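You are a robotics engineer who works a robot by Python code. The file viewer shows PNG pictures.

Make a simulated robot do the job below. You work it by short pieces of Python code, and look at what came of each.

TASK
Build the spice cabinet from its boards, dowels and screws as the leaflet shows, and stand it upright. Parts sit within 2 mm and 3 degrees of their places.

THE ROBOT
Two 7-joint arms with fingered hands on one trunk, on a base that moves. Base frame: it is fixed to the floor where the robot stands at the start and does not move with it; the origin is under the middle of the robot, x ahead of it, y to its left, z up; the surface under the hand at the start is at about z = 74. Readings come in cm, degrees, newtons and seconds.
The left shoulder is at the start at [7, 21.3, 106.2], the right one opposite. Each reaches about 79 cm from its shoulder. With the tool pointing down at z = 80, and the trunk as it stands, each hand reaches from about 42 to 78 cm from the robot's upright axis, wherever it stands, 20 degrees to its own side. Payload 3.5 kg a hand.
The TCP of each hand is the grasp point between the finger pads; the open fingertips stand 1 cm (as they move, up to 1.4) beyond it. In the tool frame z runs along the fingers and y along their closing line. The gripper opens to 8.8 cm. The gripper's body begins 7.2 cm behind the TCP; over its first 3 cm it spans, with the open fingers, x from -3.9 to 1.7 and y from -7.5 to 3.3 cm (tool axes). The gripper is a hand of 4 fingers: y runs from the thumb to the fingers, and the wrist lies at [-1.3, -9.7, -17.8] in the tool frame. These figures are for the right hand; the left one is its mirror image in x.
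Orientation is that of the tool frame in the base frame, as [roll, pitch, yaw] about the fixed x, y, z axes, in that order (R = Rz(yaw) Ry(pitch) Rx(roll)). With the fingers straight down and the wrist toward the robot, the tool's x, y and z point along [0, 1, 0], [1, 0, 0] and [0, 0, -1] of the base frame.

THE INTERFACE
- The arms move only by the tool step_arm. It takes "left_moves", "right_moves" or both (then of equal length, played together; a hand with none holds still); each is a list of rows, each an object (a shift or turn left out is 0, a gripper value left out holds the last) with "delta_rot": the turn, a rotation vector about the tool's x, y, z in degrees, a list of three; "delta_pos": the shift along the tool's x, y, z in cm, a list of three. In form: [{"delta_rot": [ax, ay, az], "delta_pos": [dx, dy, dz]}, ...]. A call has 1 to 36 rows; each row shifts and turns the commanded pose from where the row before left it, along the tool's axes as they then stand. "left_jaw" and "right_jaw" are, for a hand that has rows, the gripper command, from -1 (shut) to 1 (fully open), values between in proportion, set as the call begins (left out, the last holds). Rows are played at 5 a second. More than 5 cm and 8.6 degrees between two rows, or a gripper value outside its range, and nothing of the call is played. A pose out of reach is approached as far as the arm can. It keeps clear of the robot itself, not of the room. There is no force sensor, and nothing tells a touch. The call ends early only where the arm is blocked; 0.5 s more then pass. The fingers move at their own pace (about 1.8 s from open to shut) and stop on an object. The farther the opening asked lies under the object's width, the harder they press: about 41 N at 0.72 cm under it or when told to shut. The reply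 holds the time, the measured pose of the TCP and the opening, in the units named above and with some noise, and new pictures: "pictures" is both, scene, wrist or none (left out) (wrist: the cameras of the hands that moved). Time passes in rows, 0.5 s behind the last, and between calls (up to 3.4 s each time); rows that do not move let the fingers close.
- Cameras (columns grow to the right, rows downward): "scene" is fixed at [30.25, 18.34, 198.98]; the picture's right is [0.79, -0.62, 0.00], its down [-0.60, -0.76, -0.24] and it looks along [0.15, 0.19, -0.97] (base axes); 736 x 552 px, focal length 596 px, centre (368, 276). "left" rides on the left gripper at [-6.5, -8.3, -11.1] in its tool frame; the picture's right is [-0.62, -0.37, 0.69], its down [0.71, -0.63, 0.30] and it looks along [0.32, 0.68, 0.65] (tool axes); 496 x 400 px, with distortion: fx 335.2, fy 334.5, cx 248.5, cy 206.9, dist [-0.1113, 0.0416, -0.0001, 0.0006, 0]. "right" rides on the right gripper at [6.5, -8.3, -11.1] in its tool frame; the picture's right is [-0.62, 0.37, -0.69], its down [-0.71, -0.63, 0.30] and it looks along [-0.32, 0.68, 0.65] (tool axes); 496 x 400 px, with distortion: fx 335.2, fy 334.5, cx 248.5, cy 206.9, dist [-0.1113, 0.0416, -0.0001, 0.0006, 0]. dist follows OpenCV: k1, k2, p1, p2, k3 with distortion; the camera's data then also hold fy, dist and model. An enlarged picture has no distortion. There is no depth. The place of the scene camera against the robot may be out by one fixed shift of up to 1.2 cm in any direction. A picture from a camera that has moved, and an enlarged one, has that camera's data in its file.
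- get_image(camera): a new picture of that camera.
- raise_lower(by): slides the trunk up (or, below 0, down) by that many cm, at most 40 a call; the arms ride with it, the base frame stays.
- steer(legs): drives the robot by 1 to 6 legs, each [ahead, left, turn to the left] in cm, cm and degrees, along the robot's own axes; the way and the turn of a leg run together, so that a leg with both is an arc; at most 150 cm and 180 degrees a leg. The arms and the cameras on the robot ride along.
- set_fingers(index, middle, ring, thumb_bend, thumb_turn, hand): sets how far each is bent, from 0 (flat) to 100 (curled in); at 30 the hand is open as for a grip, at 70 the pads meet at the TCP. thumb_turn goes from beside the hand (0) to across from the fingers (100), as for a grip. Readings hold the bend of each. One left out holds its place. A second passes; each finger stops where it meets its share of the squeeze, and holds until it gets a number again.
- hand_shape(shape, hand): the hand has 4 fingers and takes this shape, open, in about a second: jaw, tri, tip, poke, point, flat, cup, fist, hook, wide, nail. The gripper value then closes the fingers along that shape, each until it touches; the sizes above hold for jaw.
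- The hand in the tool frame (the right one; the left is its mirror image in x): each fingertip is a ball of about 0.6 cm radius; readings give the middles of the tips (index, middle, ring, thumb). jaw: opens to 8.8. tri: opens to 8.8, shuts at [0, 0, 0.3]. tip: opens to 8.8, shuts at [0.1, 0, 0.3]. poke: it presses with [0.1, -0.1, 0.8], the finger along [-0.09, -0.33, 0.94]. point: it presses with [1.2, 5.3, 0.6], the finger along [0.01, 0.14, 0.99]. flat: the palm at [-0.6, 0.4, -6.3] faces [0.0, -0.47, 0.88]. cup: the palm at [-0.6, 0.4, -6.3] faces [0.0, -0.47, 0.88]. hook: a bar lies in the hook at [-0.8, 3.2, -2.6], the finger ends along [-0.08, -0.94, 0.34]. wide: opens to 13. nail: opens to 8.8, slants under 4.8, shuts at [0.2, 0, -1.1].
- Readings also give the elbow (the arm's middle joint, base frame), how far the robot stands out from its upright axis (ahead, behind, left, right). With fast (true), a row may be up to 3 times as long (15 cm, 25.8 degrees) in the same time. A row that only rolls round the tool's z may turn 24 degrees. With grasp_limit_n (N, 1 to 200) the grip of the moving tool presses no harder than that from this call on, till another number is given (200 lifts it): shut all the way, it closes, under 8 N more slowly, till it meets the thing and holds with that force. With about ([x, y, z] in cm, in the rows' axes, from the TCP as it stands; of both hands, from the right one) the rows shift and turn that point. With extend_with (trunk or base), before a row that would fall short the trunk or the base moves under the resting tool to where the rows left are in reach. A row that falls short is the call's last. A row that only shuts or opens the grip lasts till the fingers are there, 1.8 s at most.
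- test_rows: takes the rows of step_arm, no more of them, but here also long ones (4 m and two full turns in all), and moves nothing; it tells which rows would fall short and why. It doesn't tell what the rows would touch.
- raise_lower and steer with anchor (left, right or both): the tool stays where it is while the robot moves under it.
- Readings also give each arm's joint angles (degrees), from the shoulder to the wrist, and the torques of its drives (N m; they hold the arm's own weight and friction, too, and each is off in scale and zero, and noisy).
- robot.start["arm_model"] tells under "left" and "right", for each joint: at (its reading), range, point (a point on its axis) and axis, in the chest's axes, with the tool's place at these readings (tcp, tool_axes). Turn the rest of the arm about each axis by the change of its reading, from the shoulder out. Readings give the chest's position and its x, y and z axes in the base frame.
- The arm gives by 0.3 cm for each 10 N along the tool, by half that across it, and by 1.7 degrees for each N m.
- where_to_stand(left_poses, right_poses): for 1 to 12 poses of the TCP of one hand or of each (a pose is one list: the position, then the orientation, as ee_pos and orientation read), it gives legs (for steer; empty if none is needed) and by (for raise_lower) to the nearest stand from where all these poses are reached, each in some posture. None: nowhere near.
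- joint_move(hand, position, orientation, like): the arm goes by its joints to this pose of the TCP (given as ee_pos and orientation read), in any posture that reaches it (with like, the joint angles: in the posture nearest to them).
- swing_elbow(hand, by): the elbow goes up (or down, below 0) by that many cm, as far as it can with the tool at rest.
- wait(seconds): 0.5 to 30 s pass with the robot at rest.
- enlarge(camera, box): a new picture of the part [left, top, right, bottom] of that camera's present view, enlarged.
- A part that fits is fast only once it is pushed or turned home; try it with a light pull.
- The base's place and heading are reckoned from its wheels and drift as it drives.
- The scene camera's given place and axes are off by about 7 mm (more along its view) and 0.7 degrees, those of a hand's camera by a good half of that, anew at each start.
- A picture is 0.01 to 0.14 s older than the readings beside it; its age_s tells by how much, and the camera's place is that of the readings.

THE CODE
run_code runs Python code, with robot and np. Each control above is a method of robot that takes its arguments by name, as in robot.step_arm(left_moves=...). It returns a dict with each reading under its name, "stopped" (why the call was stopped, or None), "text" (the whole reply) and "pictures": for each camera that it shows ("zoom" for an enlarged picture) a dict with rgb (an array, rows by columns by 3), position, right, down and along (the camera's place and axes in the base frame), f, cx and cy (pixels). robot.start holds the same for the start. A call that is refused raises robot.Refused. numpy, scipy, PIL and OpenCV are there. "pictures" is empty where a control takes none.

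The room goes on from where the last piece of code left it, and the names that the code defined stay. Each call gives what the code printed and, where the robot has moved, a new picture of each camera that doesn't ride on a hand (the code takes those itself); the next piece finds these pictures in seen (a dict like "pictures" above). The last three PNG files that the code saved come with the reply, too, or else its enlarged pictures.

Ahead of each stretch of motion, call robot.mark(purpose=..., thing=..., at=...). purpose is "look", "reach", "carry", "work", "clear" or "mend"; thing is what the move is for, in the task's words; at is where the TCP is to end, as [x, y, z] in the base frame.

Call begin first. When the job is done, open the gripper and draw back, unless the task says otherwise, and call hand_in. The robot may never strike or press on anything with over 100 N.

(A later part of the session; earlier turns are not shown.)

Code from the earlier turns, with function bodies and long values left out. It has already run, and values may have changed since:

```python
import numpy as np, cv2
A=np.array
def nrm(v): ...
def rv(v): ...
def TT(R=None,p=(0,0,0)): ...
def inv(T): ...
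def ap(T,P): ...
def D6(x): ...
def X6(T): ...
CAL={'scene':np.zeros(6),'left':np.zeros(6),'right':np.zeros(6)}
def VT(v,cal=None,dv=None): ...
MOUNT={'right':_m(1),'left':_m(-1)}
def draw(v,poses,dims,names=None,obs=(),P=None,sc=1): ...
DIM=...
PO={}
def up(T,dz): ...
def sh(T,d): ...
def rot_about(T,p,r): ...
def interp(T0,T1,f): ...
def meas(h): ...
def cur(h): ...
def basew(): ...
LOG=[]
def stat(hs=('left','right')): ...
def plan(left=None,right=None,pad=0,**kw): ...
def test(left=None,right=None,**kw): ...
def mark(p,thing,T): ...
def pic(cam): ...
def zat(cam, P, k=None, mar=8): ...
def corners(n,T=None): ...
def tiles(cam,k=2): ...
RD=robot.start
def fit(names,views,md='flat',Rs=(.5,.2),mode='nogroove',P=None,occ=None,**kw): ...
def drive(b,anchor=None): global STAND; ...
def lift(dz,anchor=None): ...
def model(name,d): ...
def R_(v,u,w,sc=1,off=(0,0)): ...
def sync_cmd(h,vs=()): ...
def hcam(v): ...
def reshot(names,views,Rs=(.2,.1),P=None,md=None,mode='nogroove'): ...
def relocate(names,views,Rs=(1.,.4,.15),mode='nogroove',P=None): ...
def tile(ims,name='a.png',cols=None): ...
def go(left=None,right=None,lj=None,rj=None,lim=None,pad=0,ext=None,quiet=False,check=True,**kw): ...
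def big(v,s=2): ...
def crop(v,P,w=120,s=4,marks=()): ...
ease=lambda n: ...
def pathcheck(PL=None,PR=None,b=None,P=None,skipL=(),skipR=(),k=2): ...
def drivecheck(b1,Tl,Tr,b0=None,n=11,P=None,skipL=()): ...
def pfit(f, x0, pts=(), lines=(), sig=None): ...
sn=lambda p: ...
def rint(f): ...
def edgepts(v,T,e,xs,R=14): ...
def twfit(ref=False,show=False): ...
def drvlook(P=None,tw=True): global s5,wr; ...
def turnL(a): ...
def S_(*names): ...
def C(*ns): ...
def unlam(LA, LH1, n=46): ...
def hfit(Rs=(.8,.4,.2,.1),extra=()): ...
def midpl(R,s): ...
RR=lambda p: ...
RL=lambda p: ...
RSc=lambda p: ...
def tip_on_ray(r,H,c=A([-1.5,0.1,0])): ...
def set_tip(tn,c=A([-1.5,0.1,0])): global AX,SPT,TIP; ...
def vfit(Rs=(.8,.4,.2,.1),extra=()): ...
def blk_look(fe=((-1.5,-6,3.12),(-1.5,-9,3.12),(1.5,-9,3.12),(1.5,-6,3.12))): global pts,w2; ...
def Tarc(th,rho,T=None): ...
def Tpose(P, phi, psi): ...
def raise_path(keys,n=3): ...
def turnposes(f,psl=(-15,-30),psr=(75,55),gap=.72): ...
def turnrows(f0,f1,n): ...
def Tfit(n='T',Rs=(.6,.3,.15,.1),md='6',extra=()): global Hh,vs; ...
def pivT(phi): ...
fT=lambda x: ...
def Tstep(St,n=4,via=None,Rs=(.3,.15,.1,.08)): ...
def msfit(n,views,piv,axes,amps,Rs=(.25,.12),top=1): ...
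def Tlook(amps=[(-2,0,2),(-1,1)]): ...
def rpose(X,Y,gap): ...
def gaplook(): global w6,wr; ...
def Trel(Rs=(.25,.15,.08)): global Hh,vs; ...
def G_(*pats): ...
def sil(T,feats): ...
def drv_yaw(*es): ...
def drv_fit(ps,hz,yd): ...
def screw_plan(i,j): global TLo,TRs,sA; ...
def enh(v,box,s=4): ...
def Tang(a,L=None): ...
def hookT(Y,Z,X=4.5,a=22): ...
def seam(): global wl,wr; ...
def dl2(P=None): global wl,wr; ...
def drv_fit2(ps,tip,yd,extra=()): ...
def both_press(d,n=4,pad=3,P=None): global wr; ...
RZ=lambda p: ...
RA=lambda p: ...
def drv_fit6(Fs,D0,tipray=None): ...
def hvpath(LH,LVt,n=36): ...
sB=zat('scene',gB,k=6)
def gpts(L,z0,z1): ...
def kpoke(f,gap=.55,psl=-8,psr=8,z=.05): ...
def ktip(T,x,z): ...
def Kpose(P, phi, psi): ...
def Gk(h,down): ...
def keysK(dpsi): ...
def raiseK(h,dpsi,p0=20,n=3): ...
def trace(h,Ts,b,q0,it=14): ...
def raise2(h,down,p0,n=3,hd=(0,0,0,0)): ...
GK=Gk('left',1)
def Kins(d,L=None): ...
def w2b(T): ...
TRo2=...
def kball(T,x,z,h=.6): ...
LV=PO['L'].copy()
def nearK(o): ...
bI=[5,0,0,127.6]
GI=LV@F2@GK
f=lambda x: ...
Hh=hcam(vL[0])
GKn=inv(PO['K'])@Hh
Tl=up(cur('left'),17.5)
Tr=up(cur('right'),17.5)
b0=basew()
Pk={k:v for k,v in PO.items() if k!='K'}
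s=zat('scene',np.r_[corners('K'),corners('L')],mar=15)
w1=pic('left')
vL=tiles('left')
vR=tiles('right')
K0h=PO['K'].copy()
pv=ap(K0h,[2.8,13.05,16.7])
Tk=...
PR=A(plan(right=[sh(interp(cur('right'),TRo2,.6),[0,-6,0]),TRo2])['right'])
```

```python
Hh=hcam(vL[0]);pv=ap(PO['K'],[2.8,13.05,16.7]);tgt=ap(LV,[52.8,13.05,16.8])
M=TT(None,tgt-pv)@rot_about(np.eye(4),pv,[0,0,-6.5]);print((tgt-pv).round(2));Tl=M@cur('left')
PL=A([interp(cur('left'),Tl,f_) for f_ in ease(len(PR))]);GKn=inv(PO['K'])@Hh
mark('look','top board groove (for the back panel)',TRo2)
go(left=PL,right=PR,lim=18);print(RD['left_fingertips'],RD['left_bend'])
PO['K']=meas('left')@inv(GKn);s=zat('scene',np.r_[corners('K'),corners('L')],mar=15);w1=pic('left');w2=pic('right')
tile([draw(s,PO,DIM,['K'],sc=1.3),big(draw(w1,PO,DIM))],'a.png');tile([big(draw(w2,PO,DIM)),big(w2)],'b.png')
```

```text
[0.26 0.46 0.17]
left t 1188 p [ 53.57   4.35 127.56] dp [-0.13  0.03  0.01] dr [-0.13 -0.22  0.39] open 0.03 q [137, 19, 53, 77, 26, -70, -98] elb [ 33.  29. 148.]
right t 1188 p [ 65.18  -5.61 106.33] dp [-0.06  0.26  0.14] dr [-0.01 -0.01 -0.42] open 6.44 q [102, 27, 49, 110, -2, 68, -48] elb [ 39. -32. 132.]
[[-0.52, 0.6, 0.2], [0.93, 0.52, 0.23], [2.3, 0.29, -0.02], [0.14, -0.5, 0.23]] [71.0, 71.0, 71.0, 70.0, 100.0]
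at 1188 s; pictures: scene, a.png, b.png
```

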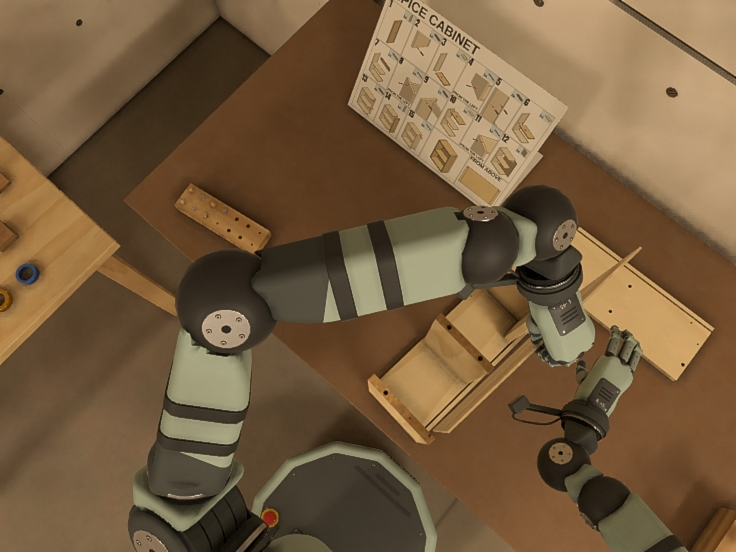

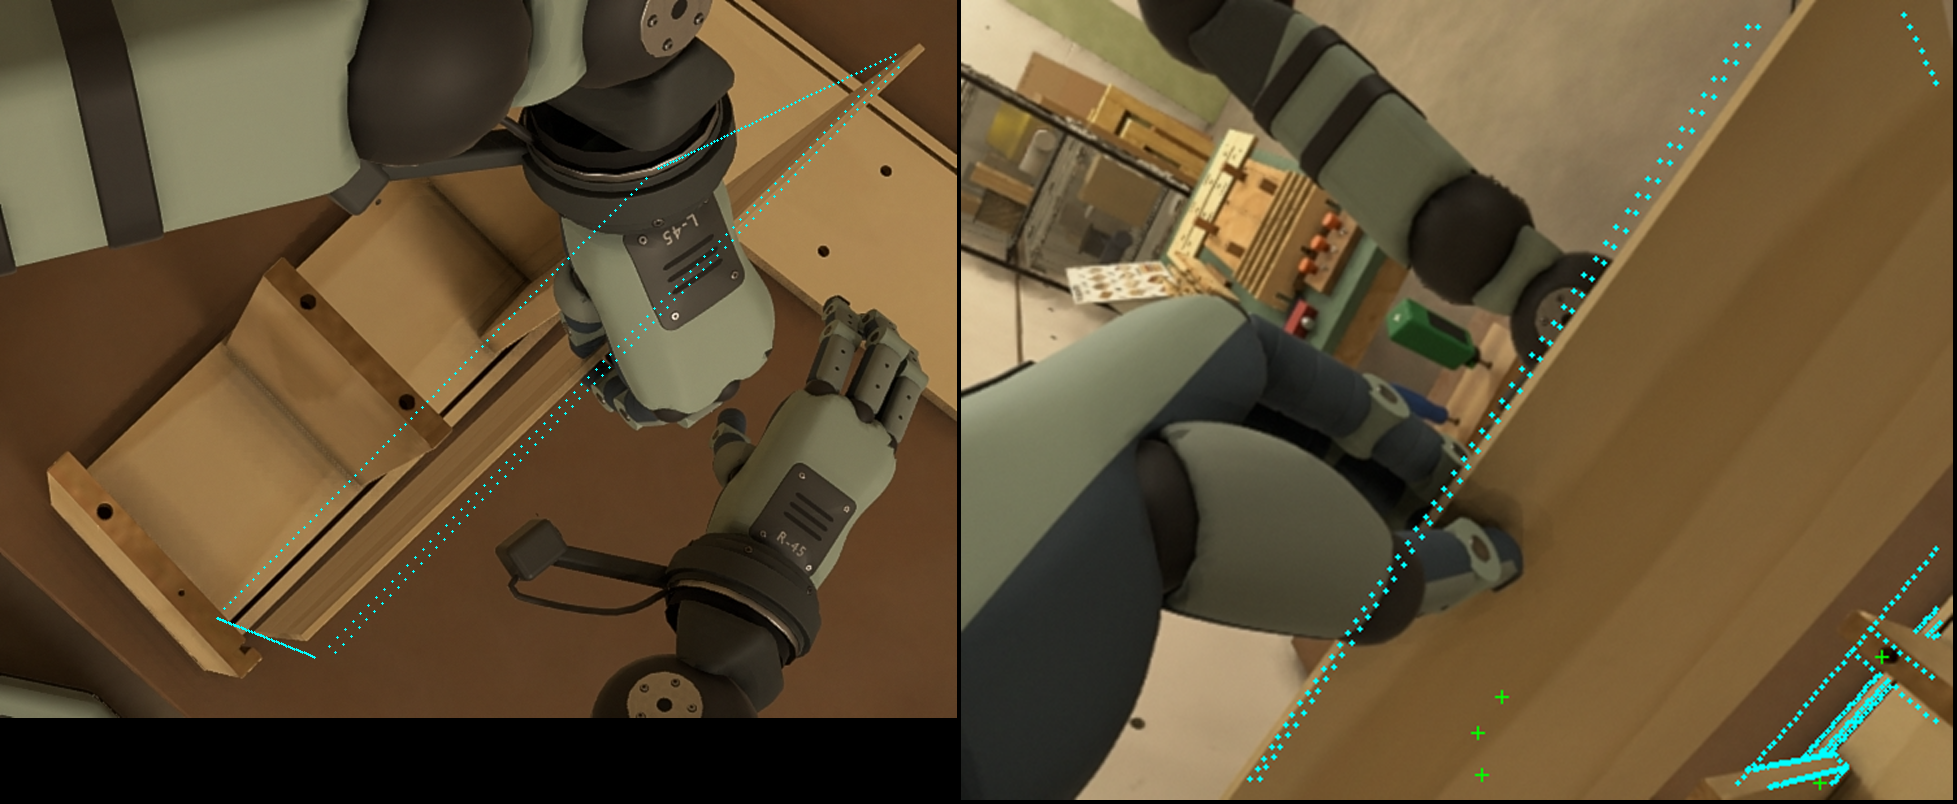

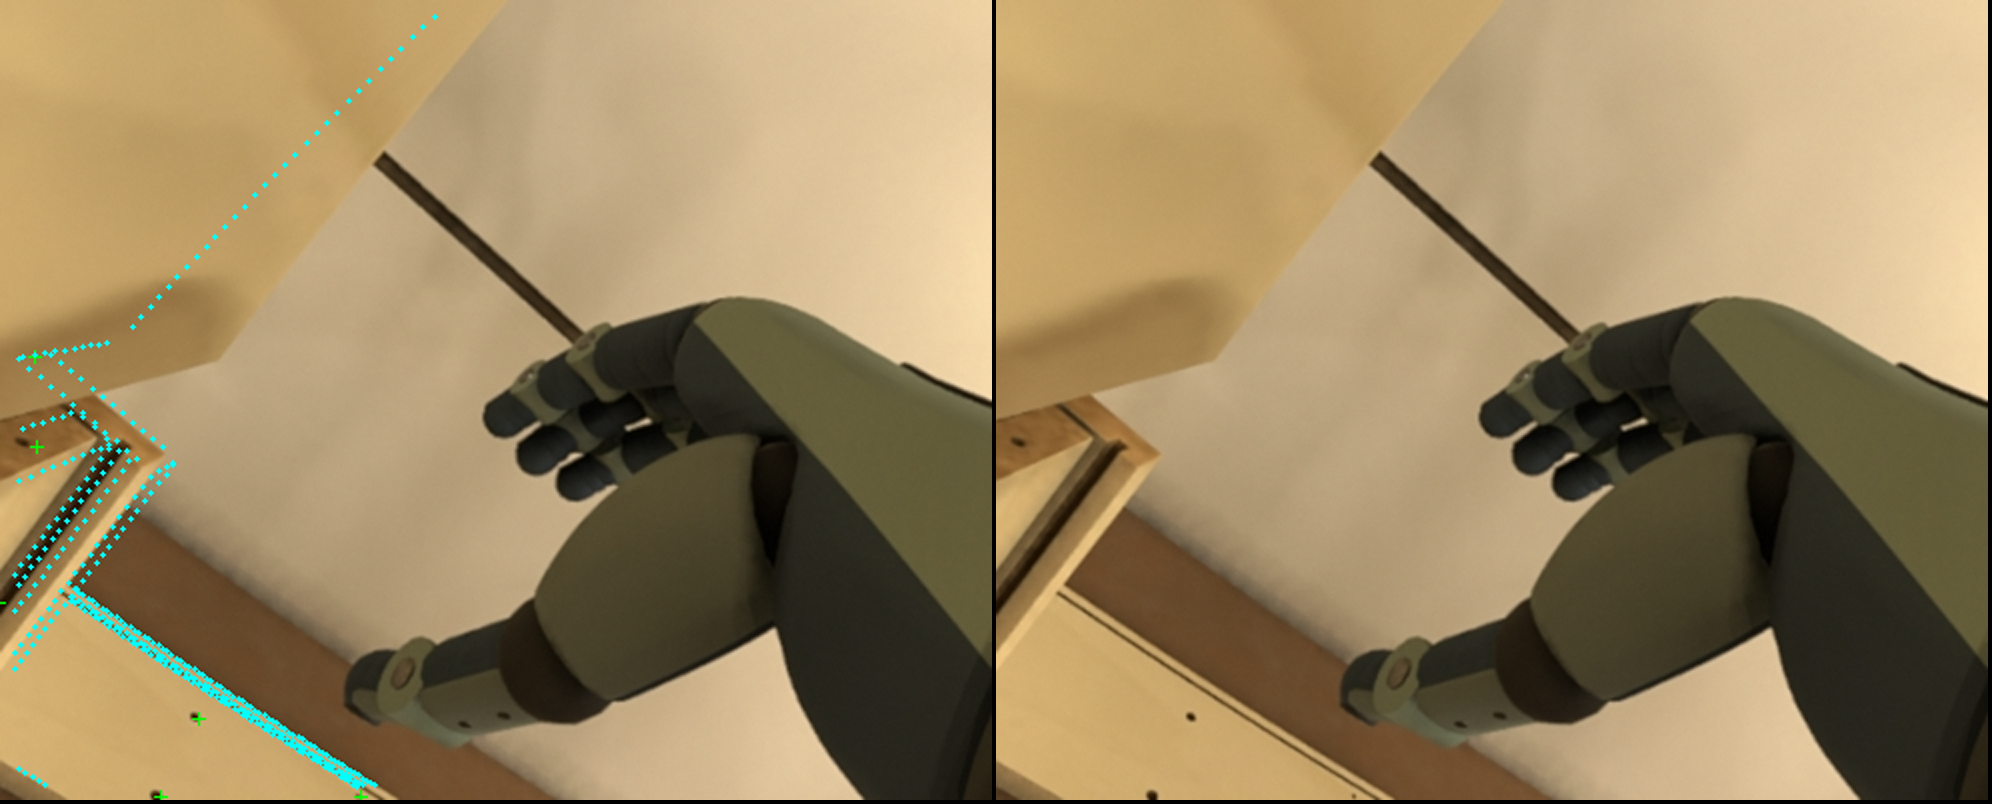

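```python
vL=tiles('left');vR=tiles('right')
K0h=PO['K'].copy();pv=ap(K0h,[2.8,13.05,16.7])
pts=[(s,1.3,(922,46),[1,13.05,33]),(s,1.3,(305,638),[1,13.05,1]),(s,1.3,(245,630),[27,13.2,1]),(w2,2,(219,360),[27,12.9,33])]
lns=[(w1,2,(1812-961,0),[1,13.2,1],[1,13.2,33]),(w1,2,(1235-961,798),[1,13.2,1],[1,13.2,33]),(w1,2,(1950-961,477),[27,13.2,1],[27,13.2,33]),(w1,2,(1705-961,778),[27,13.2,1],[27,13.2,33]),(w2,2,(505,0),[1,12.9,33],[27,12.9,33]),(w2,2,(0,412),[27,12.9,1],[27,12.9,33])]
x,PO['K']=pfit(f,np.zeros(6),pts=pts,lines=lns)
ob=relocate(['T','Ra','S','R','L'],vL+vR,Rs=(.6,.3,.15,.1),mode='sil')
x,PO['K']=pfit(f,x,pts=pts,lines=lns);print(ap(inv(LV),corners('K')).round(2)[[0,1,4,5]])
tile([big(draw(w2,PO,DIM)),big(draw(w1,PO,DIM))],'a.png')
```

```text
[ 0.17  0.31  0.5  -4.64 -1.3  -1.5 ] res 0.66
edges 314 med 0.021 p90 0.060 | pts 4 med 0.007 max 0.020
stand 23 shift at work [ 0.22 -0.28 -0.  ] yaw -0.05 [0.05 0.05 0.08]
[ 0.18  0.23  0.62 -4.95 -1.12 -1.87] res 0.74
[[54.74 12.72  1.23]
 [55.62 13.23 33.21]
 [28.75 12.56  1.94]
 [29.63 13.07 33.93]]
at 1188 s; pictures: a.png
```

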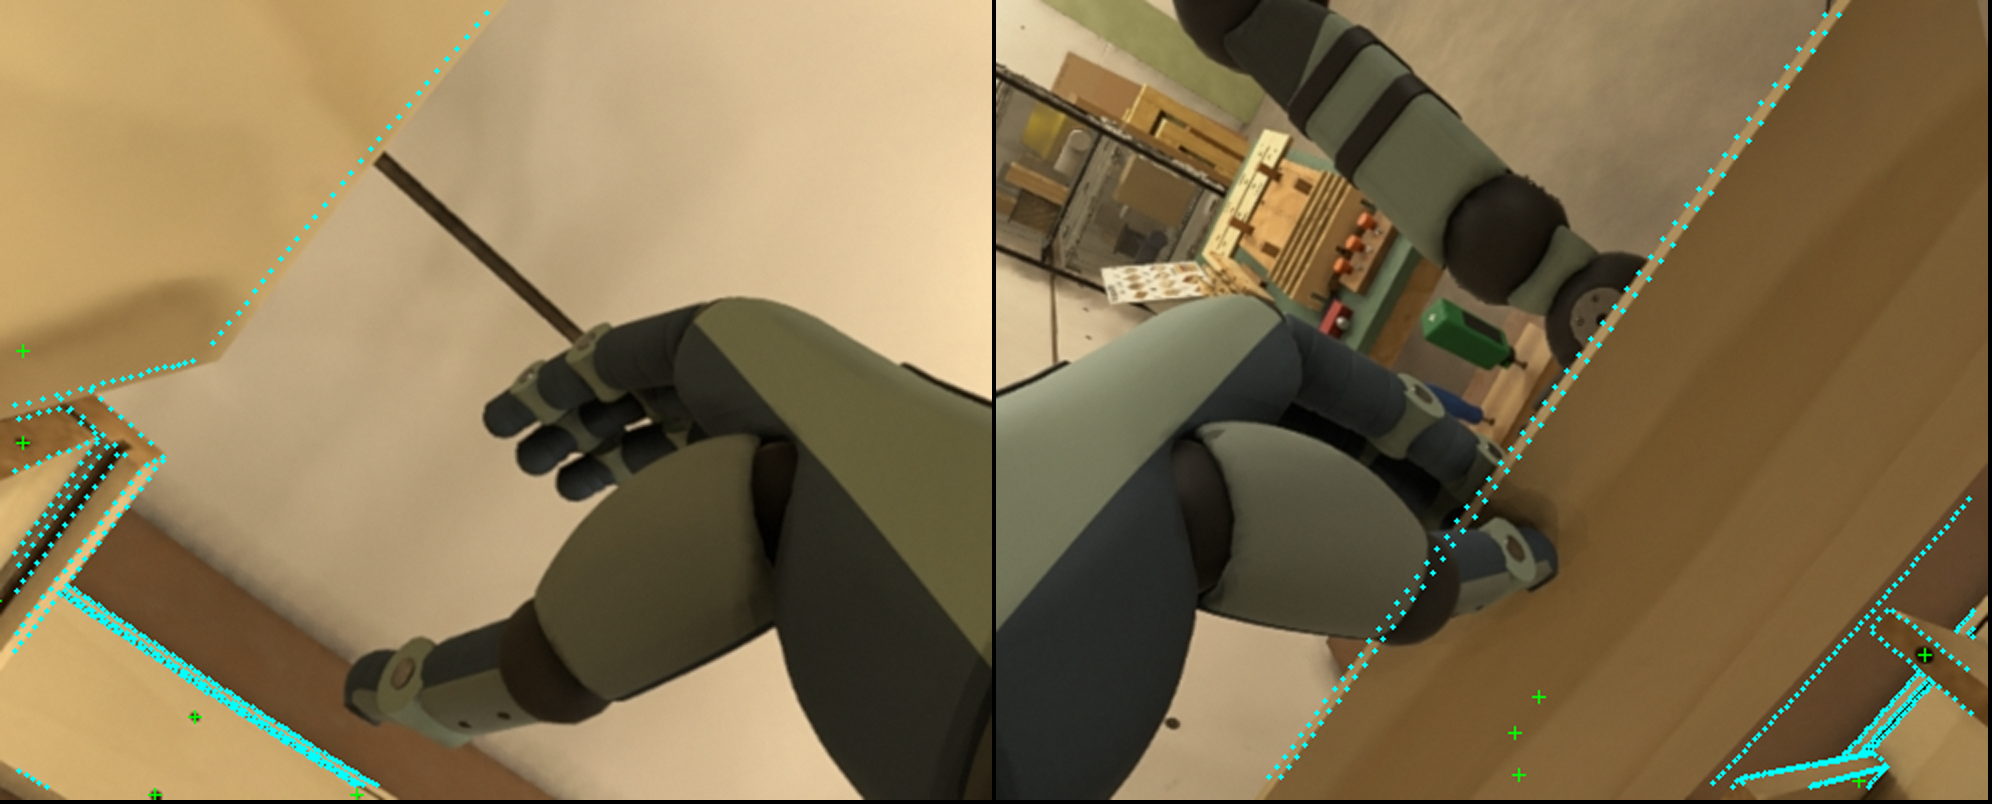

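```python
sb=zat('scene',np.r_[corners('K'),corners('L')],mar=15);w1b=pic('left');w2b_=pic('right')
def dif(a,b): return np.clip(128+3*(a['rgb'].astype(int)-b['rgb']),0,255).astype(np.uint8)
tile([dif(w1,w1b),dif(w2,w2b_),draw(sb,PO,DIM,['K'],sc=1.3)],'a.png')
T=PO['K']
for v,s_,p,q in pts:
    c,d=R_(v,*p,s_);w=ap(T,q)-c;print(q,(LV[:3,:3].T@(w-d*(w@d))).round(2))
for v,s_,p,a,b in lns:
    c,d=R_(v,*p,s_);a_,b_=ap(T,a),ap(T,b);n=nrm(np.cross(d,b_-a_));print(a,b,round((a_-c)@n,2),(LV[:3,:3].T@n).round(2))
print(model('K',DIM)['lo'],model('K',DIM)['hi'],CAL)
```

```text
[1, 13.05, 33] [ 0.01 -0.03  0.02]
[1, 13.05, 1] [-0.    0.03 -0.04]
[27, 13.2, 1] [ 0.01 -0.12  0.26]
[27, 12.9, 33] [-0.25 -0.39 -0.18]
[1, 13.2, 1] [1, 13.2, 33] -0.02 [ 0.69  0.72 -0.03]
[1, 13.2, 1] [1, 13.2, 33] 0.11 [ 0.69  0.73 -0.03]
[27, 13.2, 1] [27, 13.2, 33] -0.09 [ 0.25  0.97 -0.02]
[27, 13.2, 1] [27, 13.2, 33] 0.74 [ 0.23  0.97 -0.02]
[1, 12.9, 33] [27, 12.9, 33] 0.14 [-0.   -0.97 -0.25]
[27, 12.9, 1] [27, 12.9, 33] -0.05 [-0.58  0.82  0.  ]
[ 1.  12.9  1. ] [27.  13.2 33. ] {'scene': array([ 0.44019307,  0.38855028,  0.74278259,  0.87312123, -0.63417129,
        0.28432971]), 'left': array([0.04481927, 0.13247527, 0.03955741, 0.25151101, 0.11374111,
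       0.22427255]), 'right': array([ 0.03906293, -0.0145891 , -0.18902333,  0.08425652,  0.08324007,
        0.0902385 ])}
at 1188 s; pictures: a.png
```

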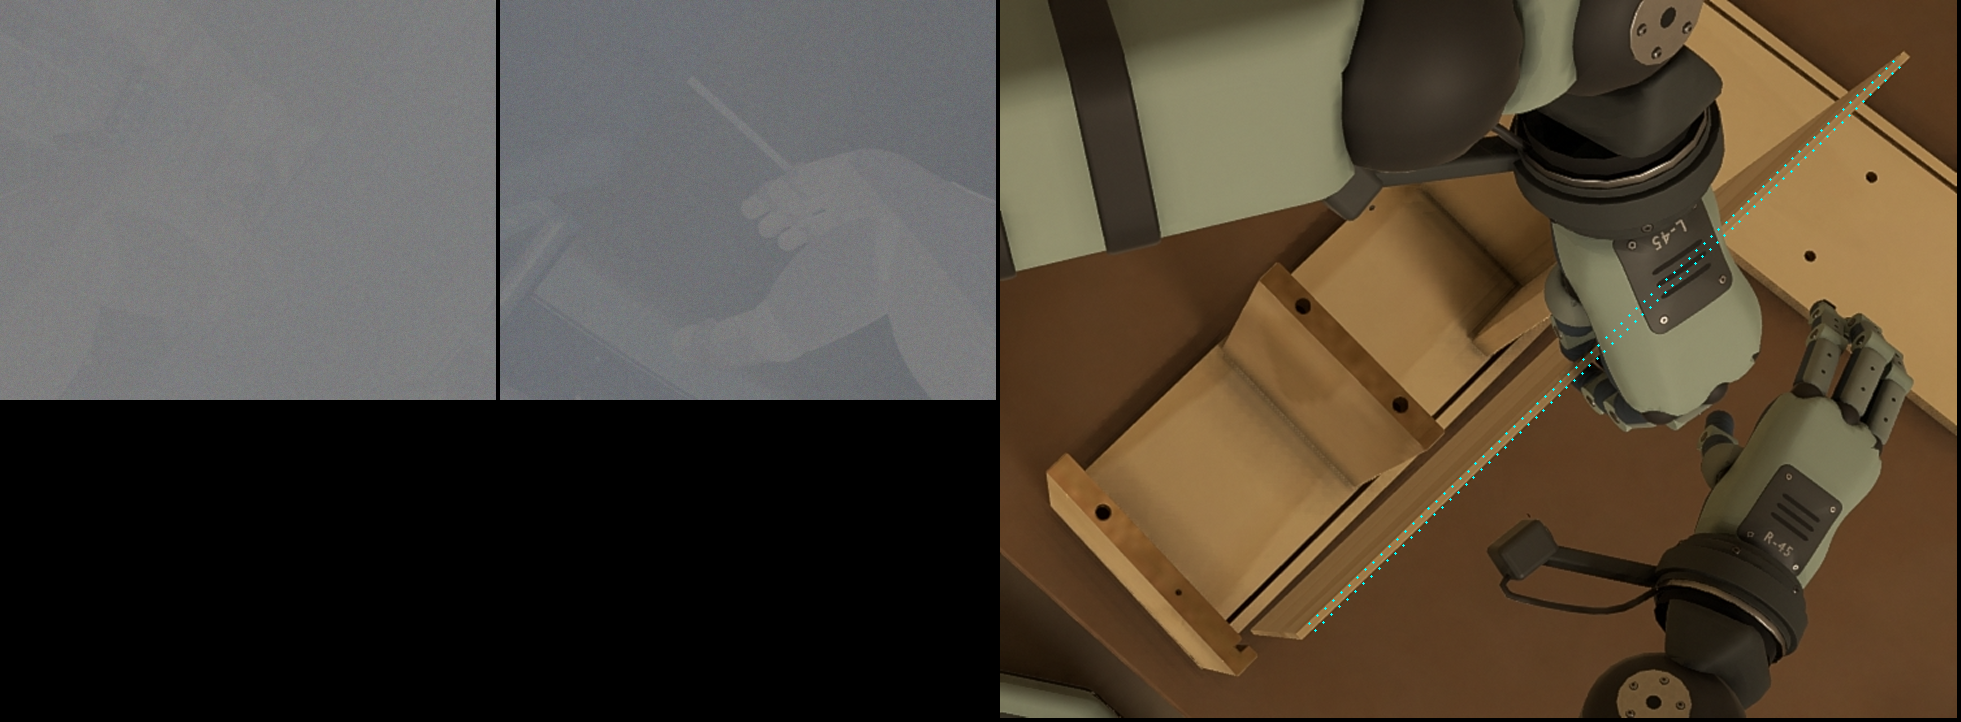

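```python
x,PO['K']=pfit(f,x,pts=pts,lines=lns[:3]+lns[4:])
def kc():
    c=ap(inv(PO['L']),ap(PO['K'],[[27,13.05,1],[27,13.05,33],[1,13.05,1],[1,13.05,33]]))
    print('low B',c[0].round(2),'low T',c[1].round(2),'top B',c[2].round(2),'top T',c[3].round(2));return c
def kmeas(Rs=(.3,.15,.1),show=True,pred=True):
    global vL,vR,sB,sK,wT,GKn,obK
    vL=tiles('left');vR=tiles('right');LV_=PO['L']
    sB=zat('scene',ap(LV_,[26.5,13,3]),k=6);sK=zat('scene',corners('K'),mar=10);wT=zat('right',ap(LV_,[27,13.05,32.7]),k=4)
    if pred: PO['K']=hcam(vL[0])@inv(GKn)
    reshot(['T','Ra','S','R','L'],vL+vR+[wT],mode='sil',Rs=(.2,.1))
    obK=fit(['K'],vL+vR+[sB,sK,wT],md='6',Rs=Rs,mode='sil');GKn=inv(PO['K'])@hcam(vL[0]);c=kc()
    if show: tile([crop(dict(sB,rgb=draw(sB,PO,DIM,['K','B'],obs=obK)),ap(LV_,[26.5,13,1.5]),w=100,s=4),big(draw(wT,PO,DIM,['K','T','Ra'],obs=obK),1.6)],'a.png');tile([crop(sB,ap(LV_,[26.5,13,1.5]),w=100,s=4),big(wT,1.6)],'b.png')
    return c
c=kmeas(pred=False);print(X6(inv(GK)@GKn).round(2),ap(GKn,A(RD['left_fingertips'])).round(2))
tile([big(draw(pic('left'),PO,DIM,['K','S'])),draw(sK,PO,DIM,['K'],obs=obK,sc=1.3)],'c.png')
```

```text
[ 0.12  0.32  0.82 -5.61 -0.91 -2.23] res 0.2
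edges 694 med 0.021 p90 0.060 | pts 5 med 0.008 max 0.027
edges 203 med 0.007 p90 0.016 | pts 0 med 0.000 max 0.000
low B [28.75 12.82  1.87] low T [29.63 13.41 33.85] top B [54.74 12.5   1.16] top T [55.62 13.08 33.14]
[-0.44 -0.16 -0.06  0.5  -1.77  5.05] [[ 2.62 12.74 15.51]
 [ 2.7  12.59 16.95]
 [ 2.49 12.6  18.35]
 [ 2.67 13.72 16.34]]
at 1188 s; pictures: a.png, b.png, c.png
```

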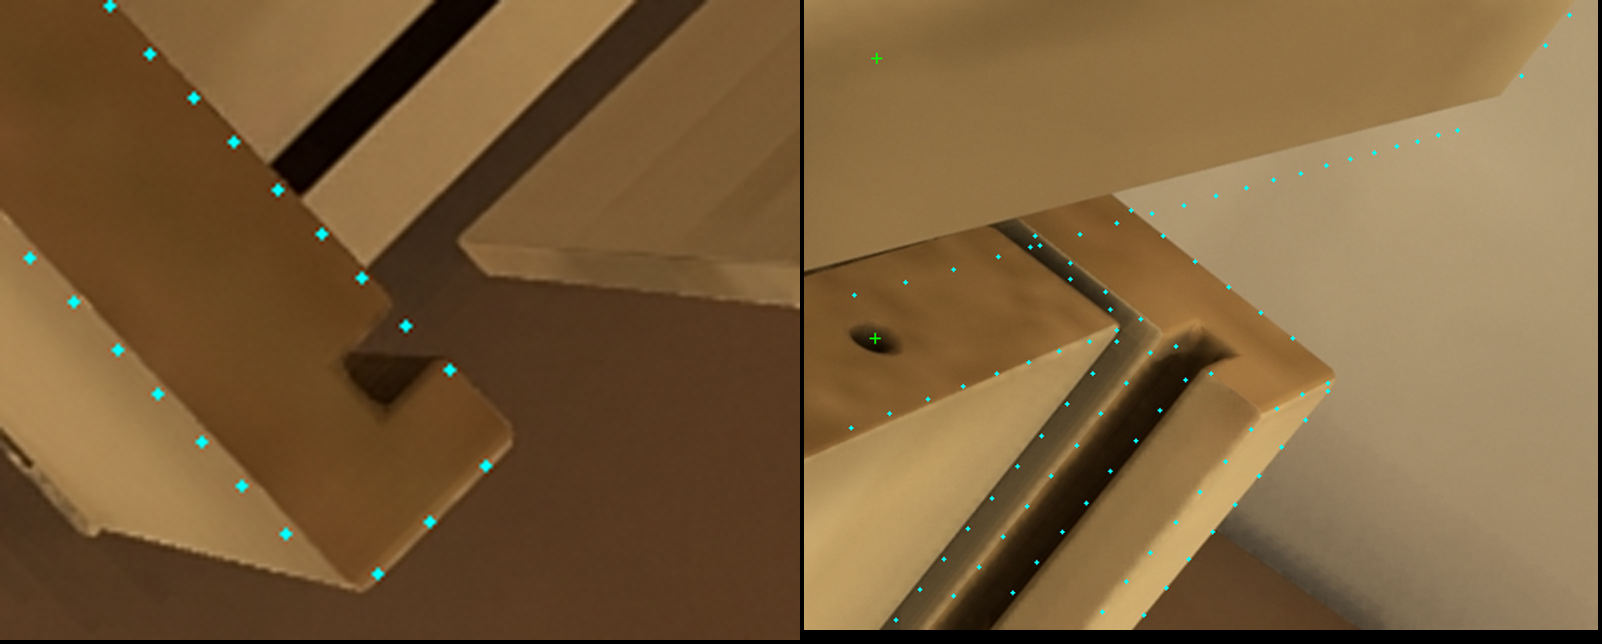

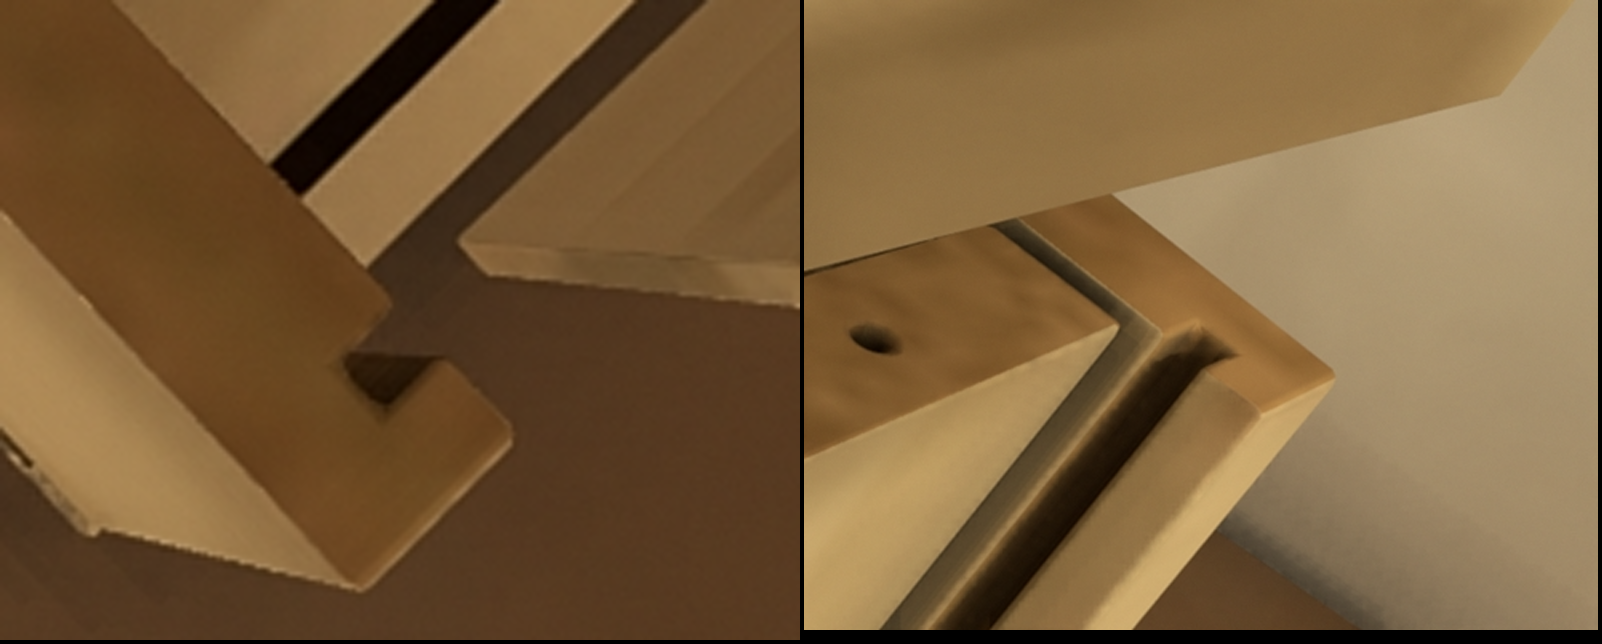

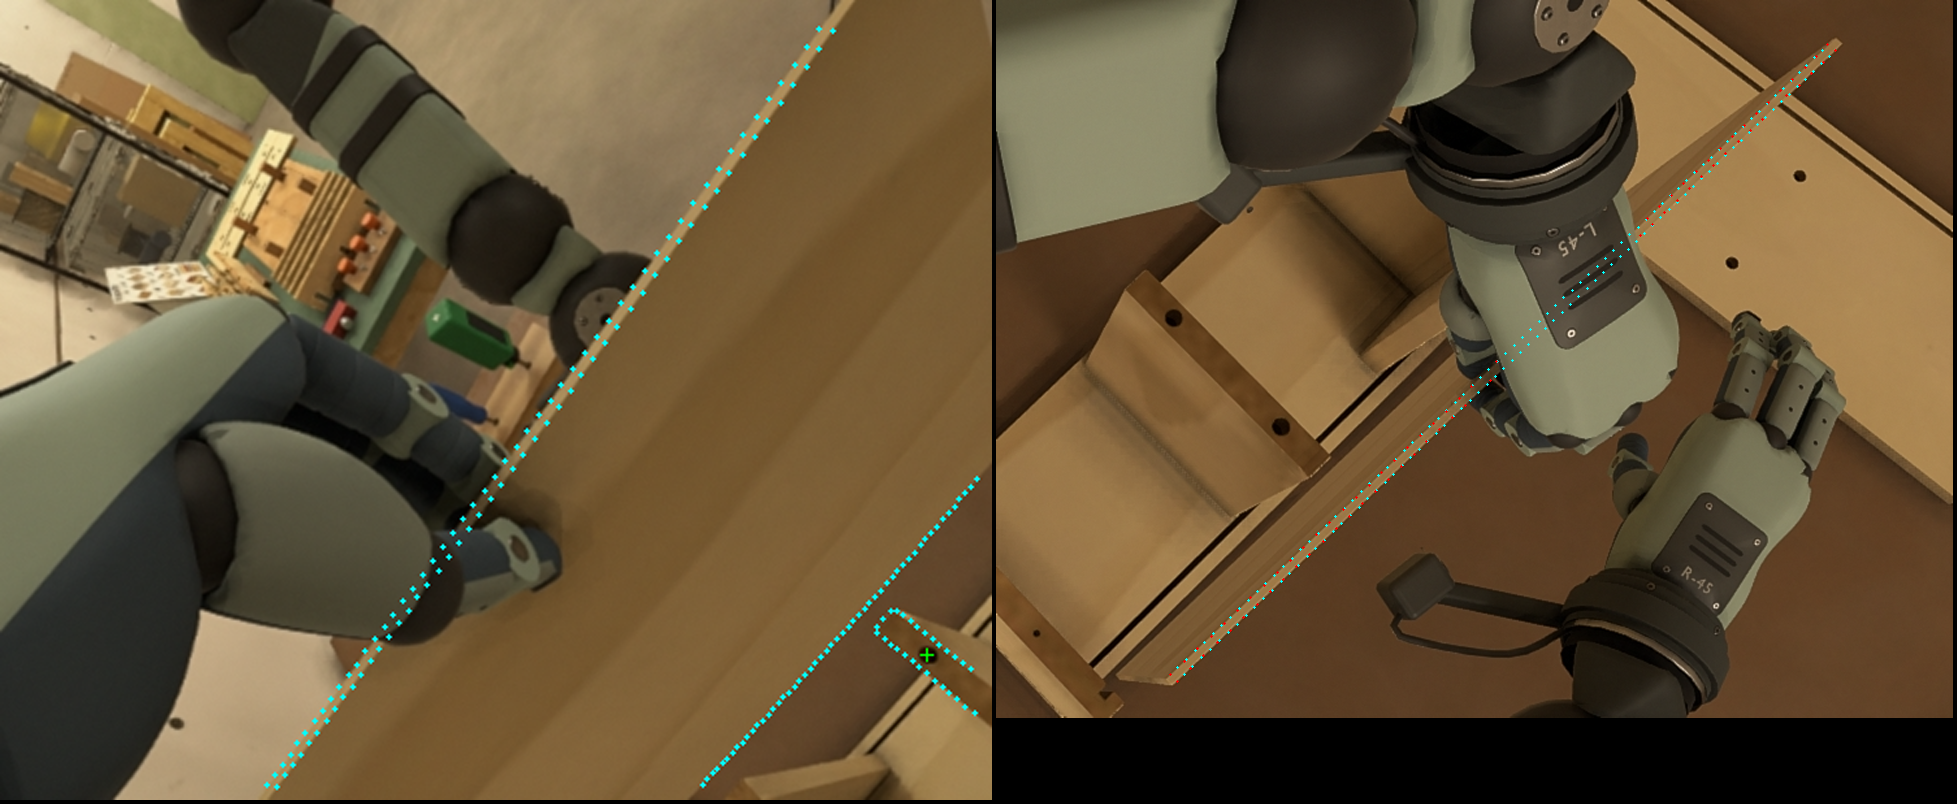

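```python
S_('C_','R_','CC','findedge')
x0_,y0_,s_,_=sB['crop'];cB=lambda px,py:((x0_*s_+px),(y0_*s_+py))
K0h=PO['K'].copy();pv=ap(K0h,[2.8,13.05,16.7]);w1=pic('left');w2=pic('right')
pts=[(sK,1.3,(1838-996,42),[1,13.05,33]),(sK,1.3,(1172-996,682),[1,13.05,1]),(sB,4,cB(458,241),[27,13.2,1]),(sB,4,cB(487,273),[27,12.9,1]),(wT,1.6,(1501-804,95),[27,12.9,33])]
lns=[(w1,2,(855,0),[1,13.2,1],[1,13.2,33]),(w1,2,(279,798),[1,13.2,1],[1,13.2,33]),(w1,2,(979,478),[27,13.2,1],[27,13.2,33]),(w1,2,(703,785),[27,13.2,1],[27,13.2,33]),(w2,2,(505,0),[1,12.9,33],[27,12.9,33]),(wT,1.6,(0,271),[27,12.9,1],[27,12.9,33])]
x,PO['K']=pfit(f,np.zeros(6),pts=pts,lines=lns);kc()
def presid(pts,lns,T):
    for v,s_,p,q in pts:
        c,d=R_(v,*p,s_);w=ap(T,q)-c;print(q,(LV[:3,:3].T@(w-d*(w@d))).round(2))
    for v,s_,p,a,b in lns:
        c,d=R_(v,*p,s_);a_,b_=ap(T,a),ap(T,b);n=nrm(np.cross(d,b_-a_));print(a,b,round((a_-c)@n,2),(LV[:3,:3].T@n).round(2))
presid(pts,lns,PO['K'])
for nm,v in(('sc',sB),('R',wT),('L',w1)): print(nm,ap(inv(LV),VT(v)[:3,3]).round(1))
```

```text
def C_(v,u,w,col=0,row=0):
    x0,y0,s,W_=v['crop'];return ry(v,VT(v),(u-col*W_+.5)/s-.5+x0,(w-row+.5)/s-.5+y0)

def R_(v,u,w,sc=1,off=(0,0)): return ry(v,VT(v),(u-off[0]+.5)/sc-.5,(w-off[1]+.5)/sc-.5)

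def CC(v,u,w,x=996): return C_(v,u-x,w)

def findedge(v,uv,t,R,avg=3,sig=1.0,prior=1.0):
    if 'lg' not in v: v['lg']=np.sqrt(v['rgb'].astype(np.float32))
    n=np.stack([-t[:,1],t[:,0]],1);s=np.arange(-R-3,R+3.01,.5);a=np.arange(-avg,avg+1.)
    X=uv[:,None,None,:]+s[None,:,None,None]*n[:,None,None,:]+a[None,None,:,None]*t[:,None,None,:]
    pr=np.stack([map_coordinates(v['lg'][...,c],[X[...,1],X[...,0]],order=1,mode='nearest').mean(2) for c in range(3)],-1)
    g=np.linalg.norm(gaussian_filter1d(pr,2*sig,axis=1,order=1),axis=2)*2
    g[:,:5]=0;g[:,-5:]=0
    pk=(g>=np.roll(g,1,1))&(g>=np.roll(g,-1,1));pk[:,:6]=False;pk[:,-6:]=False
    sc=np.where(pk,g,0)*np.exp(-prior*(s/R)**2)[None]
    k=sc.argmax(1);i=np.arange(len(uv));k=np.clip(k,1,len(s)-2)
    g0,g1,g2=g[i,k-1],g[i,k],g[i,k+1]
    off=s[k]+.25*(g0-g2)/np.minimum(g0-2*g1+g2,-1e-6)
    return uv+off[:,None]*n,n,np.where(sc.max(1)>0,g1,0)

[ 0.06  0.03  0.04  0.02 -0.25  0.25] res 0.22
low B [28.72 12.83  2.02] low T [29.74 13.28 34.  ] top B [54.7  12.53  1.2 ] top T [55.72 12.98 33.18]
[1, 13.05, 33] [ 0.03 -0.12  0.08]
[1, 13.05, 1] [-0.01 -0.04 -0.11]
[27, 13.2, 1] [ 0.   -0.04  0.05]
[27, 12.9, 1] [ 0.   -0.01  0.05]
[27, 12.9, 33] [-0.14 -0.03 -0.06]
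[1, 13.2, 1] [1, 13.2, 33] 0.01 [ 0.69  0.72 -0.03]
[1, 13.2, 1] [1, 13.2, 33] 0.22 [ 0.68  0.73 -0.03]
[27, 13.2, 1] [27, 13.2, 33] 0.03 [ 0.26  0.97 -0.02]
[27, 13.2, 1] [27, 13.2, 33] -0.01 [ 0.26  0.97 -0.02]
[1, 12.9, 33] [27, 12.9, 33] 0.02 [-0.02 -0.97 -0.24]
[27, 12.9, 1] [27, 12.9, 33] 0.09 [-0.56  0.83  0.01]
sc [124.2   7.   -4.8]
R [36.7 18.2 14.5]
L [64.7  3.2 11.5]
at 1188 s; pictures: none, as the robot has not moved
```

```python
GKn=inv(PO['K'])@hcam(vL[0])
def kmove(dB,dT,n=5,lean=0):
    # small rigid move of the panel: wanted changes (cabinet axes) of its two low corners; only Y of T and X of T are used
    c=ap(inv(LV),ap(PO['K'],[[27,13.05,1],[27,13.05,33]]));dB=A(dB,float);dT=A(dT,float)
    w=np.degrees(A([-(dT[1]-dB[1])/32,(dT[0]-dB[0])/32,0]))+[0,0,lean]
    M=LV@TT(None,c[0]+dB)@TT(rv(w))@TT(None,-c[0])@inv(LV);T=M@cur('left')
    print('hand moves',(LV[:3,:3].T@(T[:3,3]-cur('left')[:3,3])).round(2),w.round(2))
    go(left=A([interp(cur('left'),T,f_) for f_ in ease(n)]));PO['K']=M@PO['K']
mark('work','back panel (into the grooves)',up(GI,24))
kmove([-1.7,.2,-.95],[-1.7,-.22,0],n=7)
def klook():
    global sB,wT
    sB=zat('scene',ap(LV,[26.5,13,3]),k=6);wT=zat('right',ap(LV,[27,13.05,32.7]),k=4)
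    tile([crop(sB,ap(LV,[26.5,13,1.5]),w=100,s=4),big(wT,1.6)],'b.png')
klook();tile([big(draw(pic('left'),PO,DIM,['K','S']))],'c.png')
```

```text
hand moves [-1.7   0.01 -0.95] [0.75 0.   0.  ]
left t 1190 p [ 52.95   4.09 125.98] dp [-0.01 -0.04  0.13] dr [-0.22 -0.19  0.03] open 0.02 q [137, 22, 54, 83, 26, -65, -97] elb [ 33.  30. 147.]
at 1190 s; pictures: scene, b.png, c.png
```

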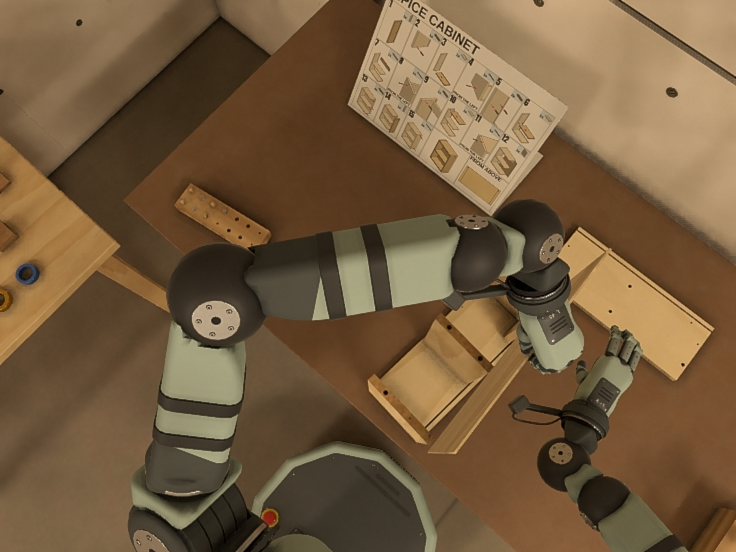

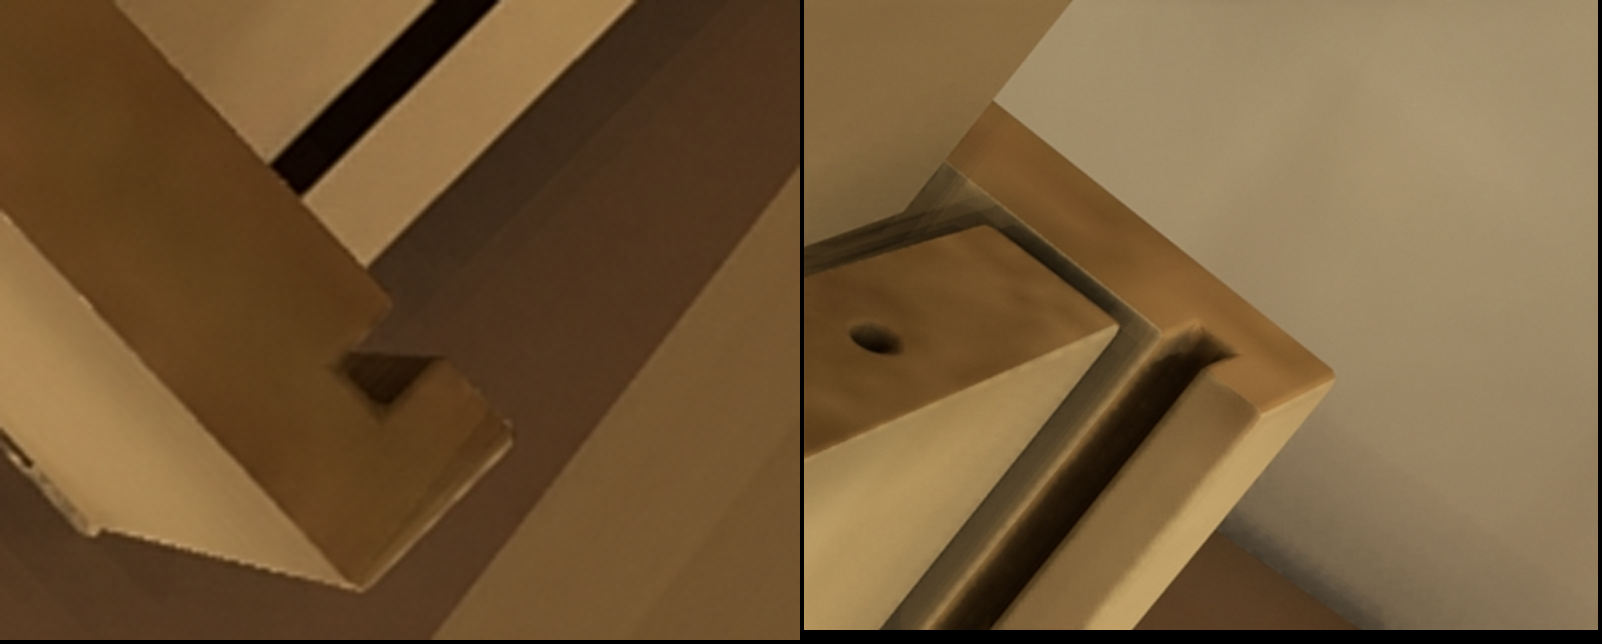

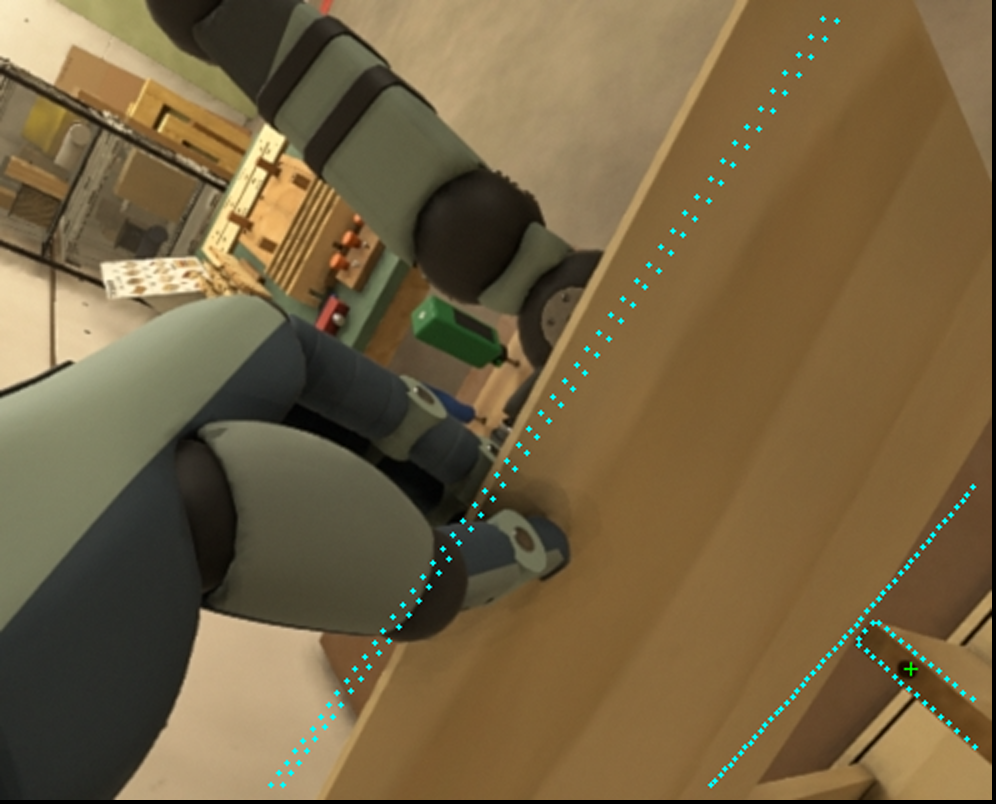

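```python
for r in LOG[-9:]: print(r['time_s'],r['left_fingertips'],r['left_bend'],r['left_opening'])
sK=zat('scene',corners('K'),mar=25);w1=pic('left');w2=pic('right');tile([big(sK,1.3),big(w2)],'a.png')
print(robot.start['text'][:300] if 'text' in robot.start else '');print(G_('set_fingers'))
```

```text
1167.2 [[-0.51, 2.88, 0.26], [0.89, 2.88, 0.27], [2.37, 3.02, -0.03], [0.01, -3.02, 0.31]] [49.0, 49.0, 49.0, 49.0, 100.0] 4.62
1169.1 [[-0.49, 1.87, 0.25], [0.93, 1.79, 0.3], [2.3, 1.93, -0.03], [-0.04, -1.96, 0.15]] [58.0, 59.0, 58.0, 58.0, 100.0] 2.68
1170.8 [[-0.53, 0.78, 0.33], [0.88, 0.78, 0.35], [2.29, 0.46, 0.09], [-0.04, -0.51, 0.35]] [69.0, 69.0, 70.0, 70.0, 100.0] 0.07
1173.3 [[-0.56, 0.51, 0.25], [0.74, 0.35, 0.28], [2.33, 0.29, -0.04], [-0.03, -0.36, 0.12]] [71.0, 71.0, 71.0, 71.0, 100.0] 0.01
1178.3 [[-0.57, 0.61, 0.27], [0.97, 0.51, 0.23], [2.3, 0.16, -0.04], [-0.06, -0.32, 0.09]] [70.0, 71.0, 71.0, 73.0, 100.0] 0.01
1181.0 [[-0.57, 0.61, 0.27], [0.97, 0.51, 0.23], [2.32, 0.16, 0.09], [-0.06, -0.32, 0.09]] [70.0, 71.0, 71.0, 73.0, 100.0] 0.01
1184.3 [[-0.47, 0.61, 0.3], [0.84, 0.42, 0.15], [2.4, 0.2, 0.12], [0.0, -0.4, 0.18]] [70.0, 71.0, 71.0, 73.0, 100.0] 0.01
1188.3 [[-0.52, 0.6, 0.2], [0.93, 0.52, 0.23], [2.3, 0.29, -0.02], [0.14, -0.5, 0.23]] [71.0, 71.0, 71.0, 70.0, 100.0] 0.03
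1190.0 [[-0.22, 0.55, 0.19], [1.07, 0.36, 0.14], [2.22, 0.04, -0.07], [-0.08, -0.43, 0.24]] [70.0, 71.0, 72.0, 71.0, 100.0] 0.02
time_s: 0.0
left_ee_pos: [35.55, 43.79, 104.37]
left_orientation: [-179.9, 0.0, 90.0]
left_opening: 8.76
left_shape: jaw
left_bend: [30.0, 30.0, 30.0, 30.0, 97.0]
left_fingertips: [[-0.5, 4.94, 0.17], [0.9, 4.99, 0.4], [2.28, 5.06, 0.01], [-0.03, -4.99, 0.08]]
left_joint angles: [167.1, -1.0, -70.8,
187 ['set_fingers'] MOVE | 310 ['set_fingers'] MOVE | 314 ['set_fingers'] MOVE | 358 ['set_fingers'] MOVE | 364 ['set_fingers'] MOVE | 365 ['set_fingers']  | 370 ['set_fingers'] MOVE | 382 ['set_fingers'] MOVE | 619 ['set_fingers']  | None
at 1190 s; pictures: a.png
```

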